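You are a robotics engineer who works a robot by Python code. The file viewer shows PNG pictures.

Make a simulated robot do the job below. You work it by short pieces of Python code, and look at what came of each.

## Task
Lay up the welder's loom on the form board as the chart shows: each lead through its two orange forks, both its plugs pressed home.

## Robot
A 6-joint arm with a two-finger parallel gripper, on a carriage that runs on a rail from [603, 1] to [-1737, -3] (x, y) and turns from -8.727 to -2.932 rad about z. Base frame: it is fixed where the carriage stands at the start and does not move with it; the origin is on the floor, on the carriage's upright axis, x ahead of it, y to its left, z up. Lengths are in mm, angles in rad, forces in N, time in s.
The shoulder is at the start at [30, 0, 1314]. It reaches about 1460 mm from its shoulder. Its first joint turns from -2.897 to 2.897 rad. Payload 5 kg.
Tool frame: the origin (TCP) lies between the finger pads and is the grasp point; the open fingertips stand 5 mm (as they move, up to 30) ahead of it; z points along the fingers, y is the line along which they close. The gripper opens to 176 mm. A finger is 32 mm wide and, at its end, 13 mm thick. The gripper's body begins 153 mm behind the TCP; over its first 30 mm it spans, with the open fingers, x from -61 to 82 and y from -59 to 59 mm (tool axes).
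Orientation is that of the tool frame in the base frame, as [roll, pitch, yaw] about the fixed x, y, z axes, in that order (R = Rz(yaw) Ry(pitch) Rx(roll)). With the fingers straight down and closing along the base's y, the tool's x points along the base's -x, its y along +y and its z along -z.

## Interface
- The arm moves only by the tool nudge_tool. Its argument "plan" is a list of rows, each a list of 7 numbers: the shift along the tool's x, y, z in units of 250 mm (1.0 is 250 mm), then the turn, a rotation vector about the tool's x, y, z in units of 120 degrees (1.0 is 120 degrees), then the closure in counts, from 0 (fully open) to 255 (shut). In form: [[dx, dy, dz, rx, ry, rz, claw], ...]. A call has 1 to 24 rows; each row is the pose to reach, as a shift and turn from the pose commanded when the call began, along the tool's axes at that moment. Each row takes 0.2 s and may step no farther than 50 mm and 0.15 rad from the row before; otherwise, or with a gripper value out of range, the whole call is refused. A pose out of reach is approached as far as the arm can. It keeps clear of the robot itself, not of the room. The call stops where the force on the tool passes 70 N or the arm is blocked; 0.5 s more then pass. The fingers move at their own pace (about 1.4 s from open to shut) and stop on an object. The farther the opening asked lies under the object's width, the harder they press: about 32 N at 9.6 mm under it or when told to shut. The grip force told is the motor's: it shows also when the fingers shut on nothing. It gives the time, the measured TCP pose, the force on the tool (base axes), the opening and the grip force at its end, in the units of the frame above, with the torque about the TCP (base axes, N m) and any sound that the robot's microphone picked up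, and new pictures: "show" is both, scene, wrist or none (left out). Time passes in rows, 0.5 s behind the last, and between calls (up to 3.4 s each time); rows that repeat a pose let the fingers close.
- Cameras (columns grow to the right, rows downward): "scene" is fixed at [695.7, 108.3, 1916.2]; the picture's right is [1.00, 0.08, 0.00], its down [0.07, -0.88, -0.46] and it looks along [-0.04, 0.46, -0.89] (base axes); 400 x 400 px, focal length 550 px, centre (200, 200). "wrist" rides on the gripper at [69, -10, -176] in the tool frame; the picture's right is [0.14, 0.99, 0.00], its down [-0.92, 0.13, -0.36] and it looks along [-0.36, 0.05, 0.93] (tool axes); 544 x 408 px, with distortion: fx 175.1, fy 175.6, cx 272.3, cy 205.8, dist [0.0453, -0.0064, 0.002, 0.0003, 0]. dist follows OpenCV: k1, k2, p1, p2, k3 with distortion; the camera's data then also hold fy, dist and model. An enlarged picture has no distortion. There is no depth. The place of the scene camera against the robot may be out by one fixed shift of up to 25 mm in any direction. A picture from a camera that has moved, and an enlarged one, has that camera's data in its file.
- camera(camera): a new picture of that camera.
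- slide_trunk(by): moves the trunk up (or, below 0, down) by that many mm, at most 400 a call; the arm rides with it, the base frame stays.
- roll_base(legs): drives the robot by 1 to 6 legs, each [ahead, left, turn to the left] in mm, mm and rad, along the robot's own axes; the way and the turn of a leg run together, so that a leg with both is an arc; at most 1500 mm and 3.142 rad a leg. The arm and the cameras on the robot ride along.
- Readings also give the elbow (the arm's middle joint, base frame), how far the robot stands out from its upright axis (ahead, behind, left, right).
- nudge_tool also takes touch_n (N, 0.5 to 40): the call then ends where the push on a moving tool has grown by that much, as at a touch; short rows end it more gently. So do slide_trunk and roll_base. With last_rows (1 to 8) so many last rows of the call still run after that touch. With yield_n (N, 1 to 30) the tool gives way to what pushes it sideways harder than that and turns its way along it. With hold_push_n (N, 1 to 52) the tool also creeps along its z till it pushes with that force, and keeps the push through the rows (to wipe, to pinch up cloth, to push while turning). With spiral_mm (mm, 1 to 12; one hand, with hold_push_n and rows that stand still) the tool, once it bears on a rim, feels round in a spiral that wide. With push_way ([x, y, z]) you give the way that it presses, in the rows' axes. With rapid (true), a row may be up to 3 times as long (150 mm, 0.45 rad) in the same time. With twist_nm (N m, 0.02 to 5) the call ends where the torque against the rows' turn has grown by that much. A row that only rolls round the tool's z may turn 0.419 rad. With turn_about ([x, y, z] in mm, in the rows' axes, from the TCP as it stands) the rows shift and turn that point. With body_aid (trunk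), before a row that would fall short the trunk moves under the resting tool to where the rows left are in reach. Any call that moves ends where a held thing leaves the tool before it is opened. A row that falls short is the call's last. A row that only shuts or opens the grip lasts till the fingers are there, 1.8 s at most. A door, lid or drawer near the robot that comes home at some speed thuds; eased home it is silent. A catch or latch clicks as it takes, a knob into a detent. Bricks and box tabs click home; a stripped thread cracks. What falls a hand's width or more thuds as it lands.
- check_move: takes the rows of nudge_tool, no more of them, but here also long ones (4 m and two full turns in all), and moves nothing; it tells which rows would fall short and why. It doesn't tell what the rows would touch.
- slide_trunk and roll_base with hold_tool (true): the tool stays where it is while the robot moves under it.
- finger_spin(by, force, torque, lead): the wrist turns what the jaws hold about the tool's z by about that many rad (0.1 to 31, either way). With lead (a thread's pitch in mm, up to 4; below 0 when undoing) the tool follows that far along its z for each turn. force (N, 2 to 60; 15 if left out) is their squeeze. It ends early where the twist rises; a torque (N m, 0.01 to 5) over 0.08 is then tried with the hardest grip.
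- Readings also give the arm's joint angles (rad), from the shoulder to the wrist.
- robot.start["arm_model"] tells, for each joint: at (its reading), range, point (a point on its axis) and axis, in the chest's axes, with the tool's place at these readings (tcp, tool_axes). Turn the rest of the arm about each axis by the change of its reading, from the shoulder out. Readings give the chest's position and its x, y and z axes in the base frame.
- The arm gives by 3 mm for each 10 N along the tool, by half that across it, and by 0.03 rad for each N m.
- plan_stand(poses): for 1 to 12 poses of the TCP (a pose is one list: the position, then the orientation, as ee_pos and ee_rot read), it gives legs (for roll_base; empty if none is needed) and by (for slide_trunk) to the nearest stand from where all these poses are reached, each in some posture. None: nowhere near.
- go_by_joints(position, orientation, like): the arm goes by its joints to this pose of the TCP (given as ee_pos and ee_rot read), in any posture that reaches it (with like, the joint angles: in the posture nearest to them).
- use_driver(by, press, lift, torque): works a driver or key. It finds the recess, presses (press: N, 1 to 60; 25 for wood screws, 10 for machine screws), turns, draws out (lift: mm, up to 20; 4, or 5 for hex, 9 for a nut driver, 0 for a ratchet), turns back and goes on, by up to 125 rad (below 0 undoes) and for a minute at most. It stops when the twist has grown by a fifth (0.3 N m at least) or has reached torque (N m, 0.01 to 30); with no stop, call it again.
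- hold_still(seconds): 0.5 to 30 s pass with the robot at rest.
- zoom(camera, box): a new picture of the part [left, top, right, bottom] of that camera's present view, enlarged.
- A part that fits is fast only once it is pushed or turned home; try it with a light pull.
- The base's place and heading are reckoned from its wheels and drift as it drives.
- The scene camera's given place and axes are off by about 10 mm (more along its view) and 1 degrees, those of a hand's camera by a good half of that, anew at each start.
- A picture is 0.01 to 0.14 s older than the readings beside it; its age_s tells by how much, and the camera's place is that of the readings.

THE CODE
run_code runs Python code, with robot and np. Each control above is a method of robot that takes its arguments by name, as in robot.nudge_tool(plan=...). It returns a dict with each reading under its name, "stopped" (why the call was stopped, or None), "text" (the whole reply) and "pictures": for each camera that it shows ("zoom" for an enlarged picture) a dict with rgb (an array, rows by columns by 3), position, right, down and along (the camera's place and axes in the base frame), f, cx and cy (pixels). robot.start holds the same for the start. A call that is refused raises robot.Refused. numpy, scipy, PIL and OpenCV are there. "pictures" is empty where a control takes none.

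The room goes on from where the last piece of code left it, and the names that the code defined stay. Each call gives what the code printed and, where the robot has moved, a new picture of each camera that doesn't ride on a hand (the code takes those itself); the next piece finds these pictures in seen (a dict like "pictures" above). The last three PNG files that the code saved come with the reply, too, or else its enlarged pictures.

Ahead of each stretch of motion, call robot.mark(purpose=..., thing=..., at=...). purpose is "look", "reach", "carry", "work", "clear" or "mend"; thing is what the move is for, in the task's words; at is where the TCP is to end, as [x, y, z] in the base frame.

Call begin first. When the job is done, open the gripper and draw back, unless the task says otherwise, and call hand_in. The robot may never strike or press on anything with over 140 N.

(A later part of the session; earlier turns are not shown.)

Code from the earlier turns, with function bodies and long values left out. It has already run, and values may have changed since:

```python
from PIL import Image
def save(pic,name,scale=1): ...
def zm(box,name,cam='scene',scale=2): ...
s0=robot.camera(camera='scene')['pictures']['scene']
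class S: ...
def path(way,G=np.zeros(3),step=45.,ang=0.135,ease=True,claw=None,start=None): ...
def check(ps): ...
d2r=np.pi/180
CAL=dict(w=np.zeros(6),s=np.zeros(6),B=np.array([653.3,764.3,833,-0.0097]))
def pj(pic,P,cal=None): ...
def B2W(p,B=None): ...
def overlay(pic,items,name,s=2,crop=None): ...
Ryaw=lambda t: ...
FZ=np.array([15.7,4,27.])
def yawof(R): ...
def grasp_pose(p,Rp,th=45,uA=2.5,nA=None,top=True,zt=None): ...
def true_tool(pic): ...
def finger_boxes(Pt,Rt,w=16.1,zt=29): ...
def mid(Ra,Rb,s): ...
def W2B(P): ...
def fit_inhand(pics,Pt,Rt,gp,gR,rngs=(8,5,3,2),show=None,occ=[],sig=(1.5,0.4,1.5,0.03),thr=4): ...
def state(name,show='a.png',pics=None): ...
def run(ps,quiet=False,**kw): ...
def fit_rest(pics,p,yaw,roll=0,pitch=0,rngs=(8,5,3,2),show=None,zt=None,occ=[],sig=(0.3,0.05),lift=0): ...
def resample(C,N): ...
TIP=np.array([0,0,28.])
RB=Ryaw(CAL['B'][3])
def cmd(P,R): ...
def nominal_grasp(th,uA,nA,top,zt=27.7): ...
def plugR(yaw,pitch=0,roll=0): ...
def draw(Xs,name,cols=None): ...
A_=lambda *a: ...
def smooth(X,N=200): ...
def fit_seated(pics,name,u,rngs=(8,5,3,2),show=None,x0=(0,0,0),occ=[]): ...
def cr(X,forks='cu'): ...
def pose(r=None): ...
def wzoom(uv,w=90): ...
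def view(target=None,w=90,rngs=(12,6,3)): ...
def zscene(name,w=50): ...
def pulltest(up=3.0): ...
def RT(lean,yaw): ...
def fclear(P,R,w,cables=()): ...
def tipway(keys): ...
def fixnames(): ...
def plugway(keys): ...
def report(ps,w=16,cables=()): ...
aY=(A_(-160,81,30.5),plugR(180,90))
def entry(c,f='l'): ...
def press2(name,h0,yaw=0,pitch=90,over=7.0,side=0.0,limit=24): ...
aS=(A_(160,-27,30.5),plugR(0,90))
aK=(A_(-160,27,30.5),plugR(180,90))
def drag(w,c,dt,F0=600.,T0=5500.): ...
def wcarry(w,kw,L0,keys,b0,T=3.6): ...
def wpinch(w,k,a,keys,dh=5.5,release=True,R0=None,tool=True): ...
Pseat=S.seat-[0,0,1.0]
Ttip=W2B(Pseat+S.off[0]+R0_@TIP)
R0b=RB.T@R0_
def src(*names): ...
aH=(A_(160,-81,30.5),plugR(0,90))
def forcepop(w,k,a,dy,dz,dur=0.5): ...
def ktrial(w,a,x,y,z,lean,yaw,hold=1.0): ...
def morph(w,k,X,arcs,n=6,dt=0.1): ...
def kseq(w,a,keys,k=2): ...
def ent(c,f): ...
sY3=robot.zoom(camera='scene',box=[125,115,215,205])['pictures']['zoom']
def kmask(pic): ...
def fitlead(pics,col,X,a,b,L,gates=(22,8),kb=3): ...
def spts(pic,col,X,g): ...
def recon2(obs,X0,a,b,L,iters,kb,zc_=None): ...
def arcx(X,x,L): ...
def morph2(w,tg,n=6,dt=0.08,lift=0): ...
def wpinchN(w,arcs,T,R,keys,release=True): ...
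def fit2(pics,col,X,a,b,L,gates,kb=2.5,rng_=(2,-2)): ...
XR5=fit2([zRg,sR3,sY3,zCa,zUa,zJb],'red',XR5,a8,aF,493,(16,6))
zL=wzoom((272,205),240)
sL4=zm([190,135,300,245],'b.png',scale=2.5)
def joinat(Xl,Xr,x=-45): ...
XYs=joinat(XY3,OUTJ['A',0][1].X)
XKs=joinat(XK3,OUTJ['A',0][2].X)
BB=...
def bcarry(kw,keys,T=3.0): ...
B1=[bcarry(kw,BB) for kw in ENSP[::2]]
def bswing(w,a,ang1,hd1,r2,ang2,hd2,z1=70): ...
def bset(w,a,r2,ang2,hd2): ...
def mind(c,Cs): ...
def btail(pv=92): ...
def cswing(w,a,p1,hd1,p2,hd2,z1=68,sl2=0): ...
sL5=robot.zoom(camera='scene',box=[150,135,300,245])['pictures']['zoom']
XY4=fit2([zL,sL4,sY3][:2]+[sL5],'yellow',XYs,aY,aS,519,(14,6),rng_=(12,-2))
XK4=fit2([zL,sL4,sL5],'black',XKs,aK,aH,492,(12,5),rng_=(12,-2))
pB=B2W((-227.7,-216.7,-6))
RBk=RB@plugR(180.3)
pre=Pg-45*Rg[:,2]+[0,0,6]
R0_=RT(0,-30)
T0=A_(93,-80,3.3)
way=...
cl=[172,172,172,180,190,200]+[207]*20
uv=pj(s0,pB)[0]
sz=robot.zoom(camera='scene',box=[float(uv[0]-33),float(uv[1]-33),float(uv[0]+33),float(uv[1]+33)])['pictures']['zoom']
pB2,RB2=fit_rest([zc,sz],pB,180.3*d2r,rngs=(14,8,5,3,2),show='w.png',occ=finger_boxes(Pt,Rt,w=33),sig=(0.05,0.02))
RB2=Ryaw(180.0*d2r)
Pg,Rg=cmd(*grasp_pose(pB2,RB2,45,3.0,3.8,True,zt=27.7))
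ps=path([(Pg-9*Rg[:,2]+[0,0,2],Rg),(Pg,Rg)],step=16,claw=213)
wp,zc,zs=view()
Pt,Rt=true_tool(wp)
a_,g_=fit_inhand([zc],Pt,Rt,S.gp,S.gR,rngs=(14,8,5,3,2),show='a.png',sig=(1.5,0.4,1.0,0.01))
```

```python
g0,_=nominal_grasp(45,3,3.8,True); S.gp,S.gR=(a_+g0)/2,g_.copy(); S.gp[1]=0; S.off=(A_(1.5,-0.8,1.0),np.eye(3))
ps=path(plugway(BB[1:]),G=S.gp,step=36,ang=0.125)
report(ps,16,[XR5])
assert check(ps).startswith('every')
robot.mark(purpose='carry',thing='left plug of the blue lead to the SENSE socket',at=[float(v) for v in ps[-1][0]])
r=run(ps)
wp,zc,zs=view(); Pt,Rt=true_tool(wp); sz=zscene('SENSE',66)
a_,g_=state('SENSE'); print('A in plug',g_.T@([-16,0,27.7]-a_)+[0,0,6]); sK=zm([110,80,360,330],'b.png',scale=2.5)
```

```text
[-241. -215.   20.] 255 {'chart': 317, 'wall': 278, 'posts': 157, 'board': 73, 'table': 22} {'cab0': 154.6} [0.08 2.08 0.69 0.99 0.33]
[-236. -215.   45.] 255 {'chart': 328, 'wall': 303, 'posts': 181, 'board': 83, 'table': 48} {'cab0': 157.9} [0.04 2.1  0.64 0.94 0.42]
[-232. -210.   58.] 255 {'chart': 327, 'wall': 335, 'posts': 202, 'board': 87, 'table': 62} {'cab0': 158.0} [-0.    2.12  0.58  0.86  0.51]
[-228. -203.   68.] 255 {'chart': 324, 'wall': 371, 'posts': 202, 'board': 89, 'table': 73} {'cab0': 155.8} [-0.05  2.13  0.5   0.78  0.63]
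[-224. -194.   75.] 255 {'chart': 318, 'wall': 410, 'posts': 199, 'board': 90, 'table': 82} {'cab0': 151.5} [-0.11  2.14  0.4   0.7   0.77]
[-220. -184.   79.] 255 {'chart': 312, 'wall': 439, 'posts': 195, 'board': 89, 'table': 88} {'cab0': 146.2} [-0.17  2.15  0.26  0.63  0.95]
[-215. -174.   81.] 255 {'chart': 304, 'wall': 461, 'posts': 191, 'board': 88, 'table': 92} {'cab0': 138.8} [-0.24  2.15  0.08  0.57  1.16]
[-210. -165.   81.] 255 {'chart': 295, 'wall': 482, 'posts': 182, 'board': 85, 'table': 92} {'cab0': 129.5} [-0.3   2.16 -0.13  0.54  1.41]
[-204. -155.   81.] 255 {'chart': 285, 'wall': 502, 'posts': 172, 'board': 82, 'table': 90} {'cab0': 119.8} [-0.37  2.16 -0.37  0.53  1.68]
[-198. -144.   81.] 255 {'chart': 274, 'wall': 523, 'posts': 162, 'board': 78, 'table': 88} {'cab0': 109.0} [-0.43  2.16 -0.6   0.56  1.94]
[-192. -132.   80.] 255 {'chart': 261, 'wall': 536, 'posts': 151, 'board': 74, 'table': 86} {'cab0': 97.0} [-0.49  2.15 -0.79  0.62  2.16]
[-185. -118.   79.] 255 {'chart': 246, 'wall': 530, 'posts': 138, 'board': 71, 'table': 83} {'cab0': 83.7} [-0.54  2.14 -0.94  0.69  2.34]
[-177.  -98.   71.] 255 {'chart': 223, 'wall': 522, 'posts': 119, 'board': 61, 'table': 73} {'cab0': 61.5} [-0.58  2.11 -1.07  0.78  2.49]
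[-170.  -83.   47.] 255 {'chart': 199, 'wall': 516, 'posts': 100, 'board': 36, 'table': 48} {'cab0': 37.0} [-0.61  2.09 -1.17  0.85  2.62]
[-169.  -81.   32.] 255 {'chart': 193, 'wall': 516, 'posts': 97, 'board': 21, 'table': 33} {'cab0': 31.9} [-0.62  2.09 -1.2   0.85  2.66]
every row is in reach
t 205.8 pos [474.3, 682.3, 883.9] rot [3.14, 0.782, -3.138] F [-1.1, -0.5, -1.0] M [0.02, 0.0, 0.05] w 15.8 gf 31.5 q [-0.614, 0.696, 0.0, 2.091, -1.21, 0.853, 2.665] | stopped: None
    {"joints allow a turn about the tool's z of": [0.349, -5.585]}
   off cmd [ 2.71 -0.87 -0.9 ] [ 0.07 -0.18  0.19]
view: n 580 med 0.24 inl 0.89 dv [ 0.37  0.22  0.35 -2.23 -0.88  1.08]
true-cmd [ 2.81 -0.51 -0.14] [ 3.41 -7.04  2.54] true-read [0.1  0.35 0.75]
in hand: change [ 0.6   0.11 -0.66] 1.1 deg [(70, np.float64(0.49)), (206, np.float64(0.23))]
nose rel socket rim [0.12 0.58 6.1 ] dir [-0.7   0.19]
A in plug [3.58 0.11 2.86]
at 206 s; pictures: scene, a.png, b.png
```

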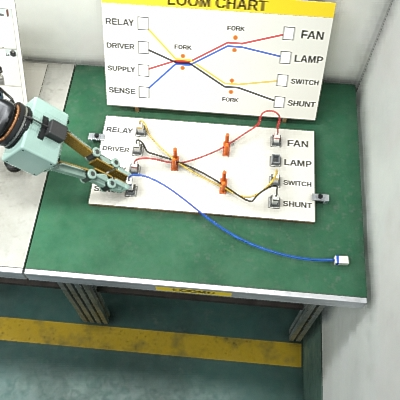

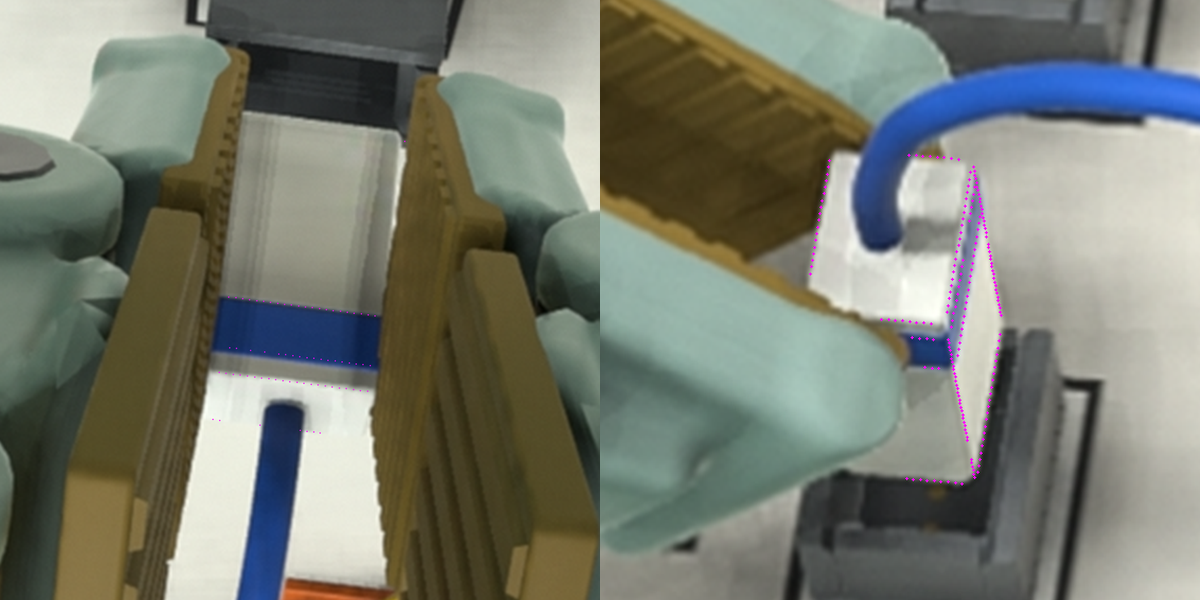

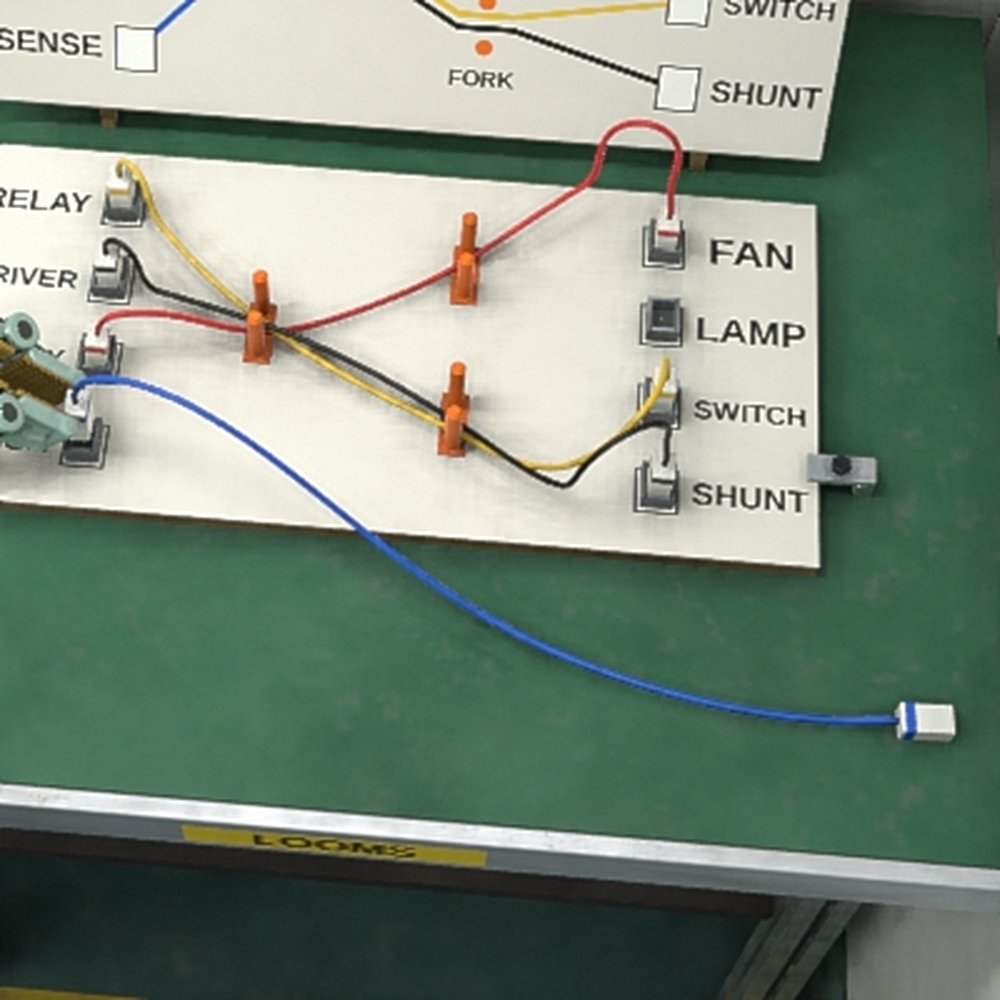

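```python
S.gp,S.gR=a_,g_; S.off=(Pt-S.P,Rt@S.R.T)
r=press2('SENSE',4.6,yaw=180,pitch=89.7,side=0.25,over=8.5)
heard=r.get('heard'); 
wp,zc,zs=view(); Pt,Rt=true_tool(wp); sz=zscene('SENSE',66)
a_,g_=state('SENSE','b.png')
if heard and 'snap' in heard:
    robot.mark(purpose='work',thing='light pull on the blue plug in SENSE',at=[float(v) for v in S.seat]); r=pulltest(2.2)
    wp,zc,zs=view(); Pt,Rt=true_tool(wp); sz=zscene('SENSE',66)
    a_,g_=state('SENSE')
```

```text
t 208.5 pos [473.4, 682.0, 866.9] rot [3.142, 0.799, 3.142] F [-4.8, 2.4, 20.5] M [0.07, -0.43, 0.04] w 15.8 gf 31.7 q [-0.621, 0.73, 0.0, 2.091, -1.236, 0.86, 2.71] | stopped: None
    {"joints allow a turn about the tool's z of": [0.175, -5.585], 'heard': 'snap'}
   off cmd [ 0.03 -0.77  6.9 ] [ 0.18 -0.76  0.08]
view: n 298 med 0.31 inl 0.91 dv [-1.8  -0.36 -2.93  0.9   3.49  2.01]
true-cmd [-3.84 -0.76  7.87] [  7.8  -12.69   6.33] true-read [-3.88  0.01  0.97]
in hand: change [ 0.36  0.2  -0.34] 4.71 deg [(83, np.float64(1.19)), (115, np.float64(0.76))]
nose rel socket rim [ -7.14   0.19 -10.26] dir [-4.68  0.23]
t 209.4 pos [472.5, 681.2, 867.8] rot [-3.138, 0.779, -3.135] F [0.4, 2.8, -7.1] M [0.07, 0.2, 0.03] w 15.8 gf 31.2 q [-0.614, 0.719, 0.0, 2.094, -1.227, 0.843, 2.691] | stopped: None
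    {"joints allow a turn about the tool's z of": [0.175, -5.585]}
   off cmd [ 1.26 -1.57 -2.9 ] [0.05 0.39 0.3 ]
view: n 313 med 0.31 inl 0.92 dv [ 0.17 -0.41 -3.2  -1.2   2.17  1.62]
true-cmd [-1.37 -0.75 -2.06] [5.69 4.62 6.46] true-read [-2.63  0.81  0.85]
in hand: change [ 0.37  0.1  -1.17] -1.01 deg [(73, np.float64(0.69)), (115, np.float64(0.77))]
nose rel socket rim [-5.16  0.05 -9.47] dir [0.04 0.13]
at 209 s; pictures: scene, b.png, a.png
```

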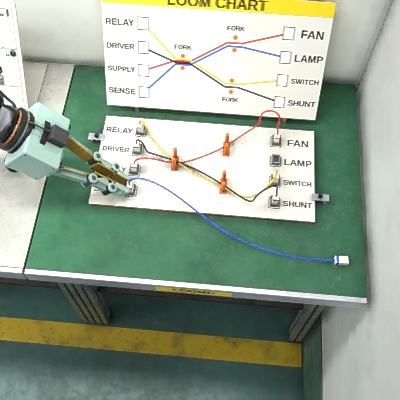

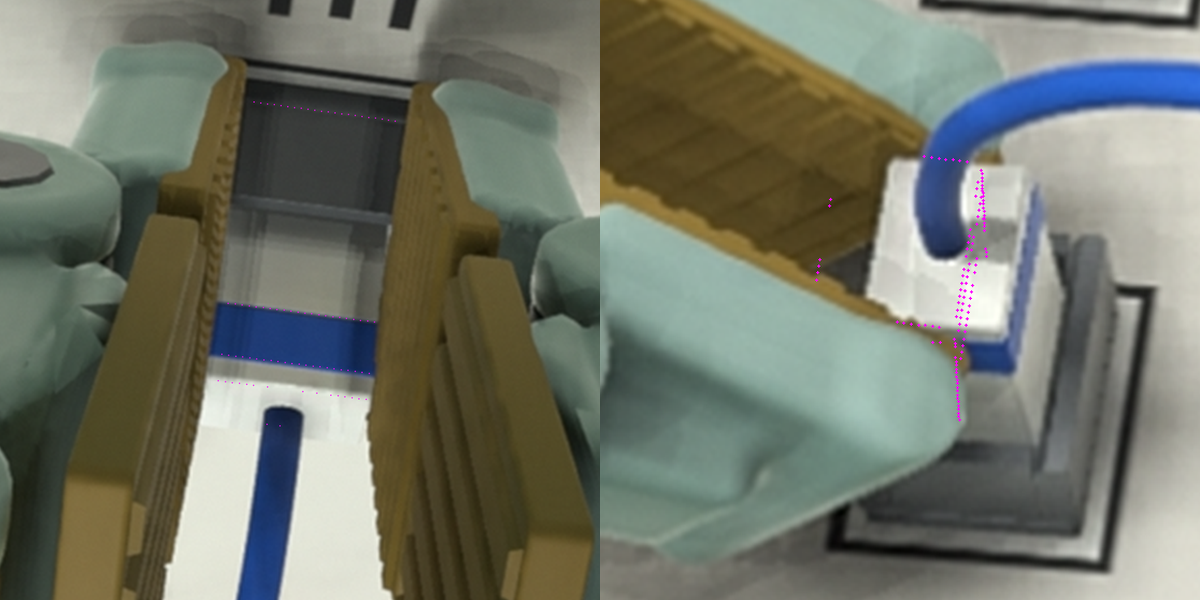

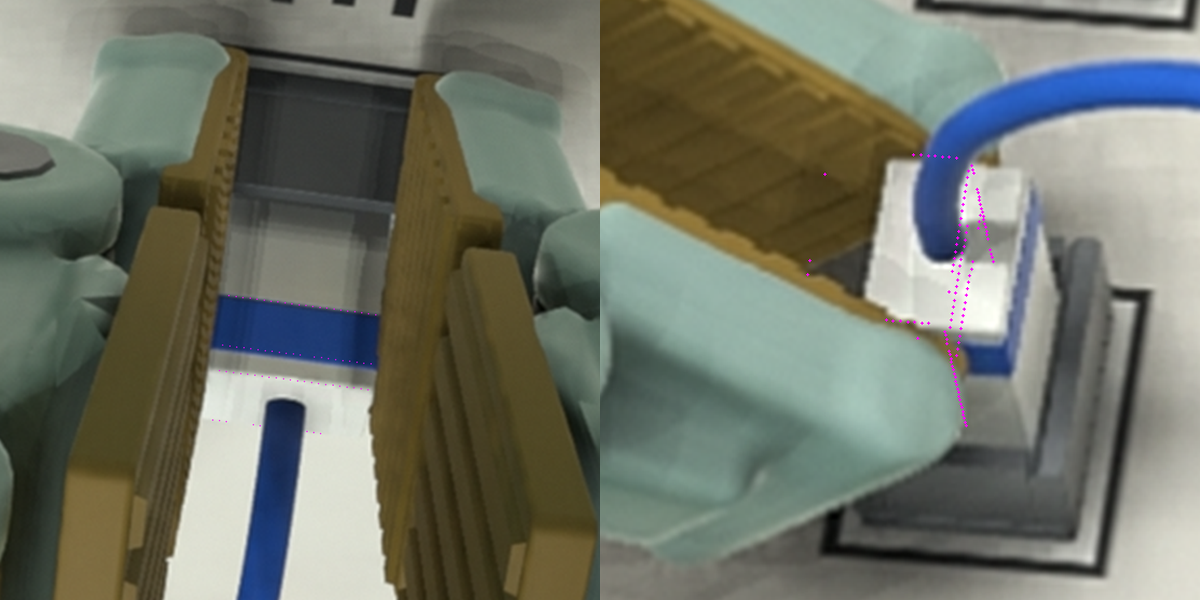

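```python
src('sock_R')
Pr,Rr_=pose(S.last)
fb=finger_boxes(Pr+[0.1,0.35,0.75],Rr_,zt=FZ[2]+1)
ims=[]
for nm,u in (('SENSE',-1),('SUPPLY',-1),('DRIVER',-1),('RELAY',-1),('SHUNT',1),('SWITCH',1),('FAN',1)):
    try:
        x,im=fit_seated([zscene(nm,66)],nm,u,occ=fb if nm=='SENSE' else []); ims+=im
    except Exception as e: print(nm,e)
out=Image.new('RGB',(1600,800))
for i,im in enumerate(ims): out.paste(im.resize((400,400)),(400*(i%4),400*(i//4)))
out.save('a.png')
```

```text
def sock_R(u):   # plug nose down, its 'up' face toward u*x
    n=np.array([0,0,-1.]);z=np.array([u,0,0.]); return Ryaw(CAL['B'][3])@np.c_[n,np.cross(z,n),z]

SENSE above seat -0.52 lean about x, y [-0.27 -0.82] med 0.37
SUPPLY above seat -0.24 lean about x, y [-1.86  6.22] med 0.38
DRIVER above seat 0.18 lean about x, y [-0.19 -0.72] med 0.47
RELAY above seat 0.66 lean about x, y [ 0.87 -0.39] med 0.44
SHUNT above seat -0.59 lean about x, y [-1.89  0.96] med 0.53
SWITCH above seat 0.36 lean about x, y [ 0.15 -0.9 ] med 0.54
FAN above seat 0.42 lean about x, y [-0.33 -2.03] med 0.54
at 209 s; pictures: a.png
```

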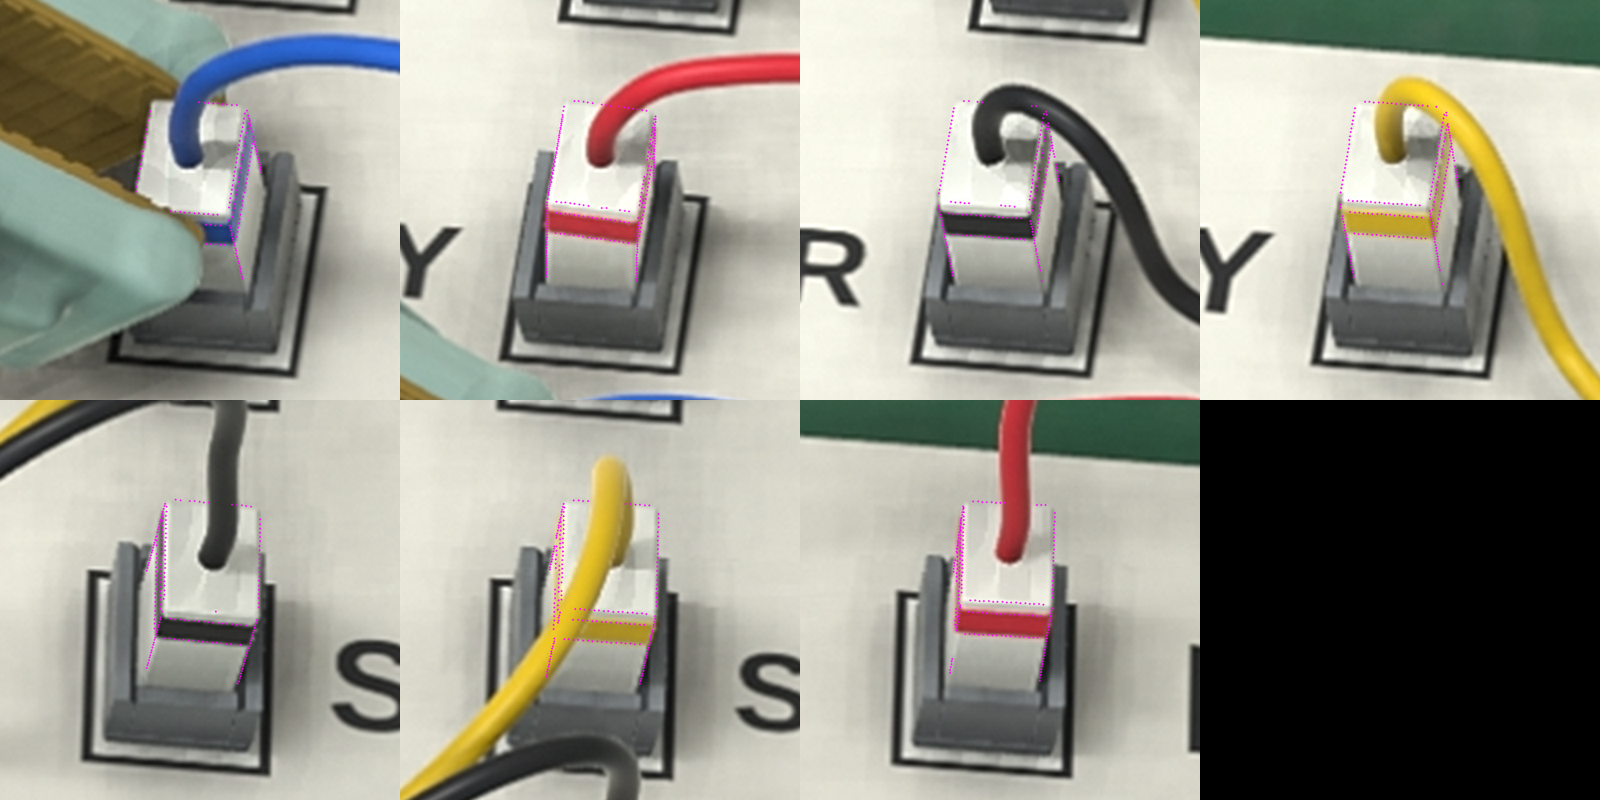

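```python
fixnames()
zr=zm([306,226,373,293],'b.png',scale=1)
pBr,RBr=fit_rest([zr],B2W((290.2,-203.5,-6)),1.5*d2r,rngs=(14,8,5,3,2),show='a.png',sig=(0.05,0.03)); print(W2B(pBr),np.degrees(yawof(RBr)))
ywB=np.degrees(yawof(RBr)); XB=resample(smooth(B1[0][0].X),51)
sK=zm([110,80,360,330],'b.png',scale=1); overlay(sK,[(pj(sK,B2W(smooth(w[0].X))),col) for w,col in zip(B1,[(255,0,255),(0,255,255)])],'b.png',2.5)
S.off=(A_(1.8,-1.0,0.3),np.eye(3))
Pg,Rg=cmd(*grasp_pose(B2W((*W2B(pBr)[:2],-6)),RB@plugR(ywB),55,3.2,7.0,False,zt=27.7)); pre=Pg-28*Rg[:,2]+[0,0,24]
Pseat=S.seat-[0,0,1.0]; R0_=S.R.copy(); Ttip=W2B(Pseat+S.off[0]+R0_@TIP); R0b=RB.T@R0_; Rgb=RB.T@Rg
way=tipway([(Ttip-22*R0b[:,2]+[0,0,7],R0b),(A_(-188,-115,64),R0b),(A_(-130,-185,80),mid(R0b,Rgb,0.2)),(A_(80,-206,66),mid(R0b,Rgb,0.7))])+[(pre+Rg@TIP,Rg)]
ps=path(way,G=TIP,step=44,start=(Pseat,R0_)); ps=[(p_,r_,213 if i<4 else 207) for i,(p_,r_,c_) in enumerate(ps)]
report(ps+[(Pg,Rg,213)],31,[XB,XK4,XR5])
```

```text
plug [953.46 560.07 827.58] yaw,roll,pitch [ 2.79  1.19 -0.21] [(276, 0.48)]
[ 291.55 -203.94   -5.83] 2.790306250504414
Traceback (most recent call last):
  File "code252", line 5, in <module>
    sK=zm([110,80,360,330],'b.png',scale=1); overlay(sK,[(pj(sK,B2W(smooth(w[0].X))),col) for w,col in zip(B1,[(255,0,255),(0,255,255)])],'b.png',2.5)
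                                             ~~~~~~~^^^^^^^^^^^^^^^^^^^^^^^^^^^^^^^^^^^^^^^^^^^^^^^^^^^^^^^^^^^^^^^^^^^^^^^^^^^^^^^^^^^^^^^^^^^^^^^^^^
  File "code13", line 41, in overlay
    im=Image.fromarray(pic['rgb']); im=im.resize((im.width*s,im.height*s),Image.LANCZOS); d=ImageDraw.Draw(im)
                                       ~~~~~~~~~^^^^^^^^^^^^^^^^^^^^^^^^^^^^^^^^^^^^^^^^
TypeError: 'float' object cannot be interpreted as an integer
at 209 s; pictures: a.png, b.png
```

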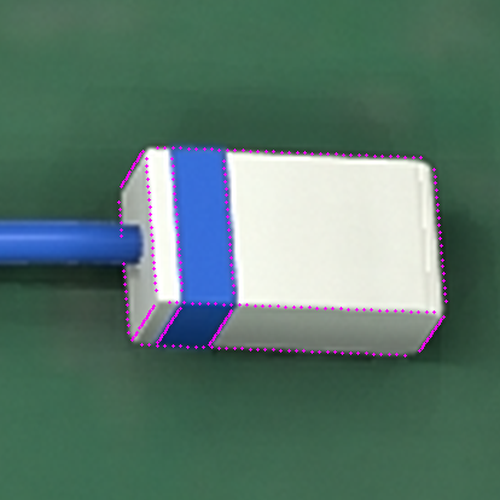

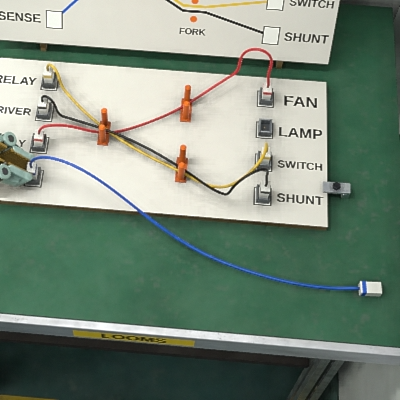

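```python
overlay(sK,[(pj(sK,B2W(smooth(w[0].X))),col) for w,col in zip(B1,[(255,0,255),(0,255,255)])],'b.png',3)
S.off=(A_(1.8,-1.0,0.3),np.eye(3))
Pg,Rg=cmd(*grasp_pose(B2W((*W2B(pBr)[:2],-6)),RB@plugR(ywB),55,3.2,7.0,False,zt=27.7)); pre=Pg-28*Rg[:,2]+[0,0,24]
Pseat=S.seat-[0,0,1.0]; R0_=S.R.copy(); Ttip=W2B(Pseat+S.off[0]+R0_@TIP); R0b=RB.T@R0_; Rgb=RB.T@Rg
way=tipway([(Ttip-22*R0b[:,2]+[0,0,7],R0b),(A_(-188,-115,64),R0b),(A_(-130,-185,80),mid(R0b,Rgb,0.2)),(A_(80,-206,66),mid(R0b,Rgb,0.7))])+[(pre+Rg@TIP,Rg)]
ps=path(way,G=TIP,step=44,start=(Pseat,R0_)); ps=[(p_,r_,213 if i<4 else 207) for i,(p_,r_,c_) in enumerate(ps)]
report(ps+[(Pg,Rg,213)],31,[XB,XK4,XR5])
```

```text
[-183.  -82.   33.] 213 {'chart': 187, 'wall': 530, 'posts': 107, 'board': 21, 'table': 33} {'cab0': 15.7, 'cab1': 78.7, 'cab2': 30.8} [-0.64  2.08 -1.18  0.87  2.66]
[-188. -108.   61.] 213 {'chart': 219, 'wall': 535, 'posts': 127, 'board': 50, 'table': 62} {'cab0': 23.2, 'cab1': 108.9, 'cab2': 64.1} [-0.65  2.14 -1.16  0.88  2.65]
[-176. -145.   73.] 213 {'chart': 259, 'wall': 523, 'posts': 144, 'board': 62, 'table': 73} {'cab0': 40.1, 'cab1': 143.3, 'cab2': 96.6} [-0.64  2.22 -1.22  0.87  2.71]
[-148. -176.   79.] 213 {'chart': 289, 'wall': 495, 'posts': 154, 'board': 76, 'table': 79} {'cab0': 58.8, 'cab1': 166.5, 'cab2': 121.7} [-0.6   2.29 -1.3   0.85  2.76]
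[-109. -190.   80.] 207 {'chart': 303, 'wall': 456, 'posts': 154, 'board': 82, 'table': 80} {'cab0': 63.2, 'cab1': 170.0, 'cab2': 129.0} [-0.54  2.33 -1.4   0.85  2.81]
[ -67. -197.   78.] 207 {'chart': 309, 'wall': 415, 'posts': 152, 'board': 84, 'table': 78} {'cab0': 60.3, 'cab1': 164.7, 'cab2': 136.5} [-0.47  2.34 -1.5   0.84  2.84]
[ -26. -201.   75.] 207 {'chart': 313, 'wall': 373, 'posts': 130, 'board': 84, 'table': 75} {'cab0': 56.4, 'cab1': 138.4, 'cab2': 150.0} [-0.4   2.34 -1.59  0.84  2.86]
[  16. -204.   71.] 207 {'chart': 315, 'wall': 331, 'posts': 116, 'board': 84, 'table': 71} {'cab0': 56.6, 'cab1': 107.7, 'cab2': 157.0} [-0.33  2.34 -1.68  0.84  2.88]
[  58. -206.   68.] 207 {'chart': 315, 'wall': 290, 'posts': 110, 'board': 82, 'table': 67} {'cab0': 61.7, 'cab1': 79.4, 'cab2': 156.3} [-0.26  2.32 -1.76  0.85  2.89]
[ 100. -206.   64.] 207 {'chart': 315, 'wall': 248, 'posts': 104, 'board': 80, 'table': 64} {'cab0': 62.3, 'cab1': 64.3, 'cab2': 163.2} [-0.19  2.3  -1.83  0.84  2.9 ]
[ 141. -206.   60.] 207 {'chart': 314, 'wall': 206, 'posts': 112, 'board': 77, 'table': 60} {'cab0': 57.5, 'cab1': 54.0, 'cab2': 177.1} [-0.13  2.27 -1.9   0.84  2.89]
[ 183. -206.   56.] 207 {'chart': 313, 'wall': 165, 'posts': 122, 'board': 74, 'table': 55} {'cab0': 51.3, 'cab1': 55.2, 'cab2': 191.1} [-0.07  2.23 -1.95  0.83  2.88]
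[ 225. -205.   51.] 207 {'chart': 312, 'wall': 123, 'posts': 116, 'board': 71, 'table': 51} {'cab0': 45.7, 'cab1': 57.1, 'cab2': 204.6} [-0.01  2.19 -2.    0.82  2.86]
[ 266. -205.   47.] 207 {'chart': 311, 'wall': 82, 'posts': 119, 'board': 68, 'table': 45} {'cab0': 39.7, 'cab1': 58.3, 'cab2': 221.2} [ 0.04  2.14 -2.05  0.81  2.85]
[ 285. -204.   44.] 207 {'chart': 310, 'wall': 63, 'posts': 124, 'board': 70, 'table': 43} {'cab0': 37.4, 'cab1': 50.0, 'cab2': 229.7} [ 0.06  2.11 -2.07  0.8   2.84]
[ 308. -203.    4.] 213 {'chart': 300, 'wall': 40, 'posts': 111, 'board': 46, 'table': 3} {'cab0': 12.3, 'cab1': 42.1, 'cab2': 221.3} [ 0.09  2.08 -2.12  0.81  2.88]
every row is in reach
at 209 s; pictures: scene, b.png
```

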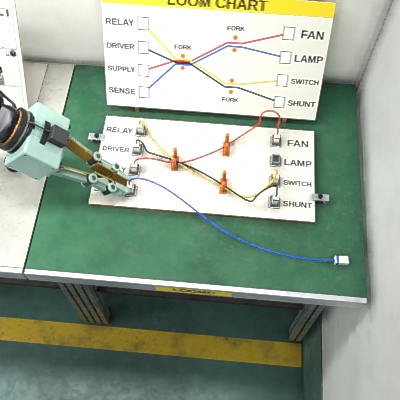

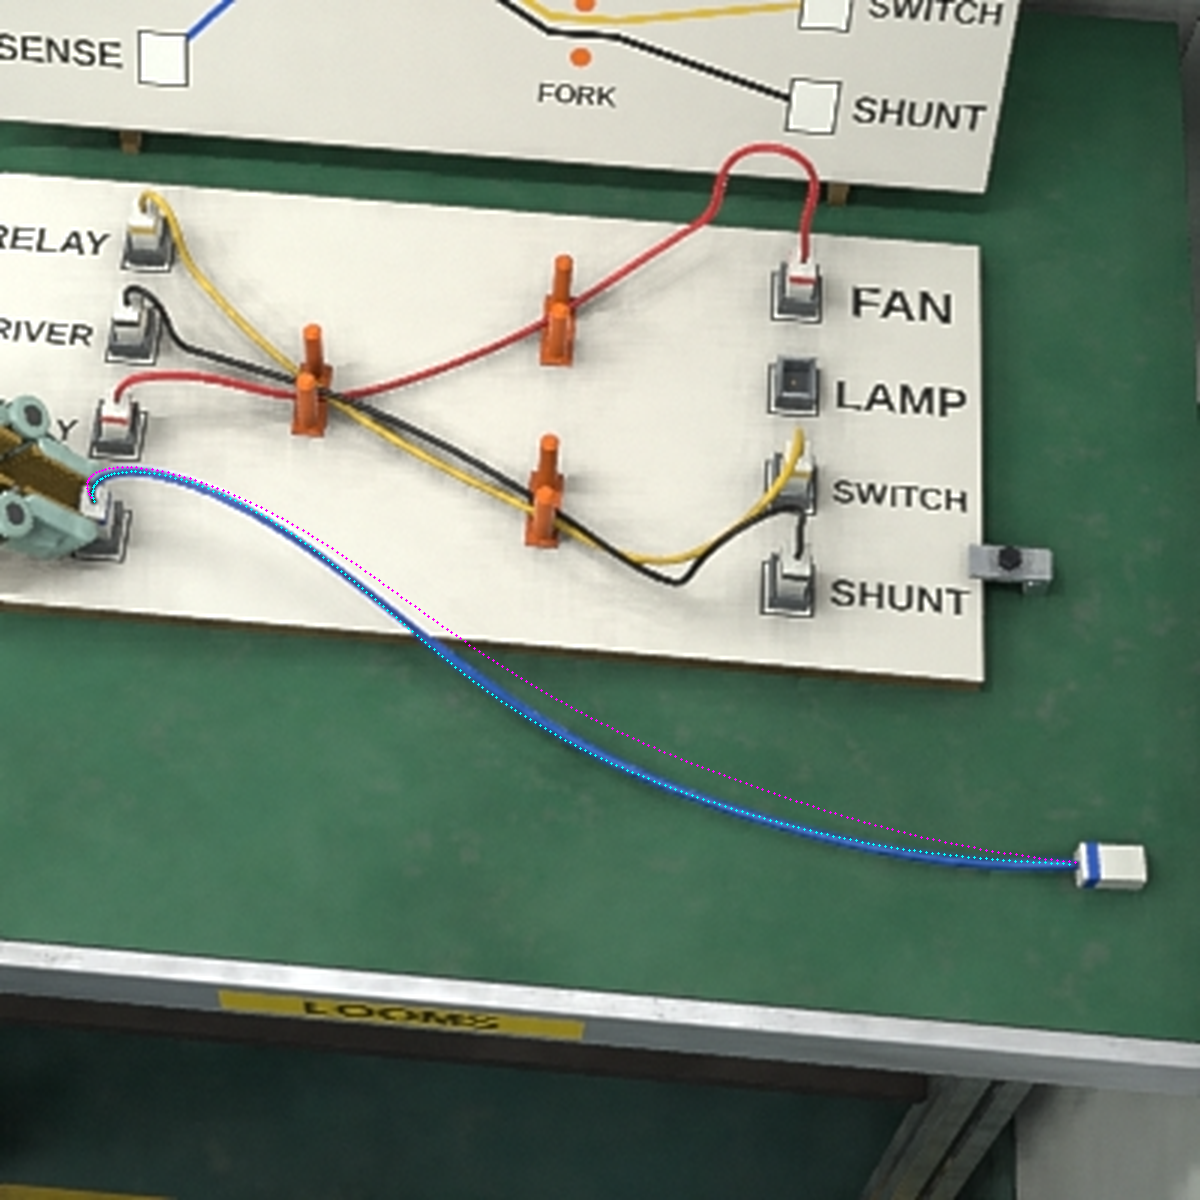

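```python
robot.mark(purpose='clear',thing='blue plug in SENSE',at=[float(v) for v in ps[1][0]])
r=run([((S.P+Pseat)/2,R0_,255),(Pseat,R0_,255),(Pseat,R0_,213),(Pseat,R0_,213)]+ps[:2],quiet=True)
robot.mark(purpose='reach',thing='right plug of the blue lead',at=[float(v) for v in Pg])
r=run(ps[2:])
wp,zc,zs=view(pBr); Pt,Rt=true_tool(wp); save(wp,'w.png',2)
zr=zm([306,226,373,293],'b.png',scale=1); zp=wzoom(pj(wp,pBr+[11,0,0])[0],50)
pp,RR_=fit_rest([zp,zr],pBr,ywB*d2r,rngs=(14,8,5,3,2),show='a.png',occ=finger_boxes(Pt,Rt,w=33),sig=(0.05,0.02)); print(W2B(pp))
```

```text
t 214.7 pos [924.9, 559.0, 893.0] rot [3.139, 0.955, -3.097] F [-0.5, 0.4, -0.6] M [-0.02, 0.01, -0.03] w 32.8 gf 0.1 q [0.066, 0.745, 0.0, 2.107, -2.059, 0.792, 2.829] | stopped: None
    {"joints allow a turn about the tool's z of": [0.175, -5.76]}
   off cmd [ 2.65 -0.6  -0.37] [ 0.07  0.29 -0.19]
view: n 16 med 0.14 inl 1.0 dv [-0.54  0.94  0.5  -2.15 -3.86  1.29]
true-cmd [ 3.29 -0.61  0.68] [ 3.94  0.63 -4.63] true-read [ 0.63 -0.01  1.04]
plug [953.8  560.5  827.73] yaw,roll,pitch [2.37 0.08 0.63] [(268, 0.27), (77, 0.98)]
[ 291.89 -203.51   -5.68]
at 215 s; pictures: scene, w.png, b.png, a.png
```

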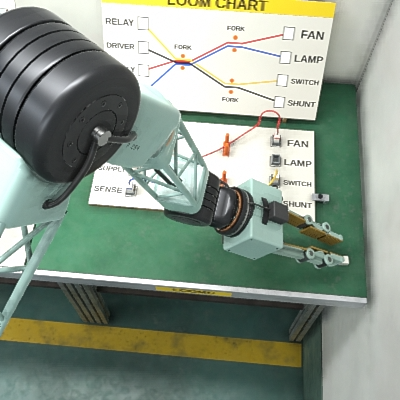

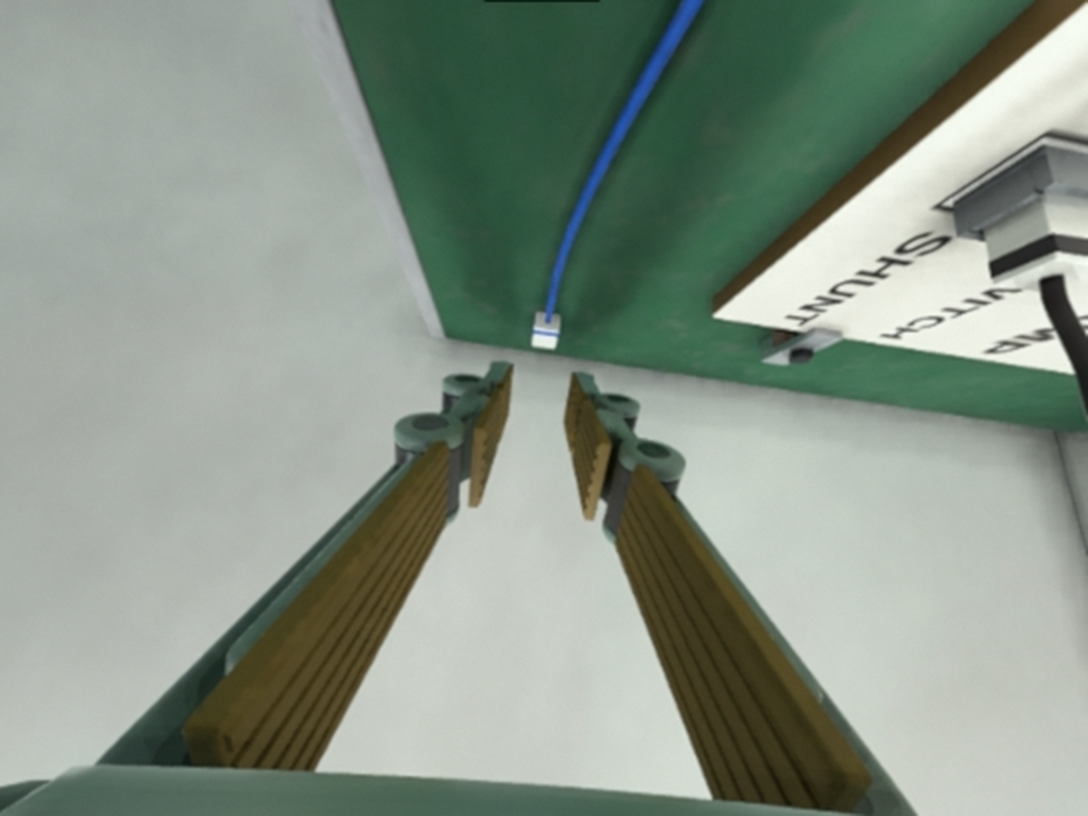

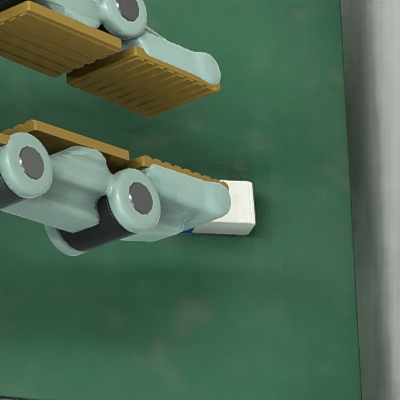

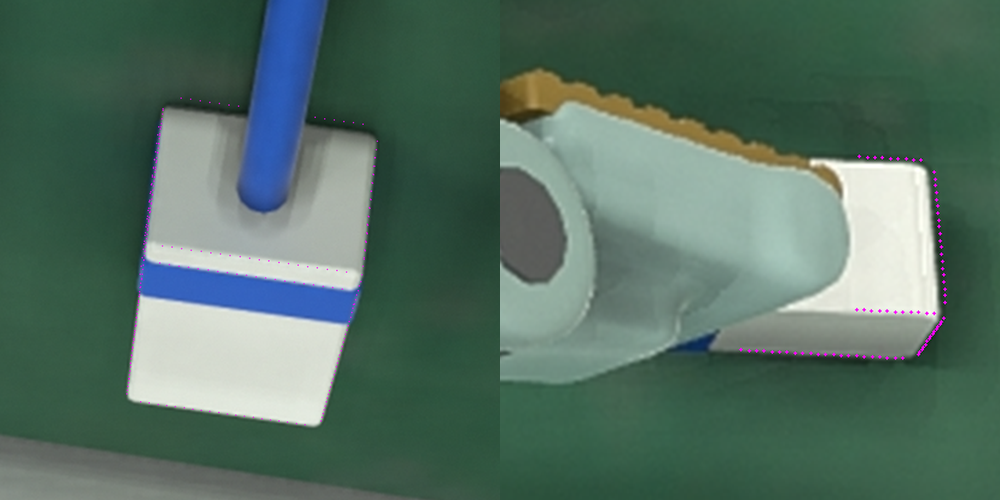

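```python
S.off=(A_(2.3,-0.8,0.6),np.eye(3))
Pg,Rg=cmd(*grasp_pose(B2W((291.6,-203.7,-6)),RB@plugR(2.4),55,3.2,7.0,False,zt=27.7))
ps=path([(Pg-7*Rg[:,2]+[0,0,8],Rg),(Pg,Rg)],step=16,ang=0.11,claw=213); assert check(ps).startswith('every')
r=run(ps+[(Pg,Rg,255)]*2)
wp,zc,zs=view(); Pt,Rt=true_tool(wp); zr=zm([306,226,373,293],'b.png',scale=2)
S.gp,S.gR=nominal_grasp(55,3.2,7.0,False)
a_,g_=fit_inhand([zc,zr],Pt,Rt,S.gp,S.gR,rngs=(14,8,5,3,2),show='a.png',sig=(1.5,0.4,1.5,0.03)); print('A in plug',g_.T@([16,0,27.7]-a_)+[0,0,6],'theta',np.degrees(np.arctan2(g_[2,0],-g_[2,2])),'plug',W2B(Pt+Rt@a_))
```

```text
t 216.7 pos [946.9, 559.2, 852.4] rot [-3.141, 0.961, -3.095] F [0.6, 0.0, 0.3] M [-0.01, -0.01, 0.02] w 16.4 gf 31.2 q [0.089, 0.819, 0.0, 2.073, -2.114, 0.813, 2.878] | stopped: None
    {'mean force': [0.58, 0.17, -0.18], "joints allow a turn about the tool's z of": [0.0, -5.76]}
   off cmd [ 2.2  -1.63 -0.61] [-0.02 -0.06  0.17]
view: n 18 med 0.09 inl 1.0 dv [ 0.66  1.06 -0.26  0.06  1.24  1.31]
true-cmd [ 2.1  -1.03  0.82] [ 2.18 -2.23  2.76] true-read [-0.09  0.6   1.42]
in hand: change [-0.11 -0.11 -0.42] 0.77 deg [(145, np.float64(0.26)), (29, np.float64(0.74))]
A in plug [7.32 0.11 2.96] theta 55.768708081157044 plug [ 291.18 -203.97   -5.43]
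at 217 s; pictures: scene, b.png, a.png
```

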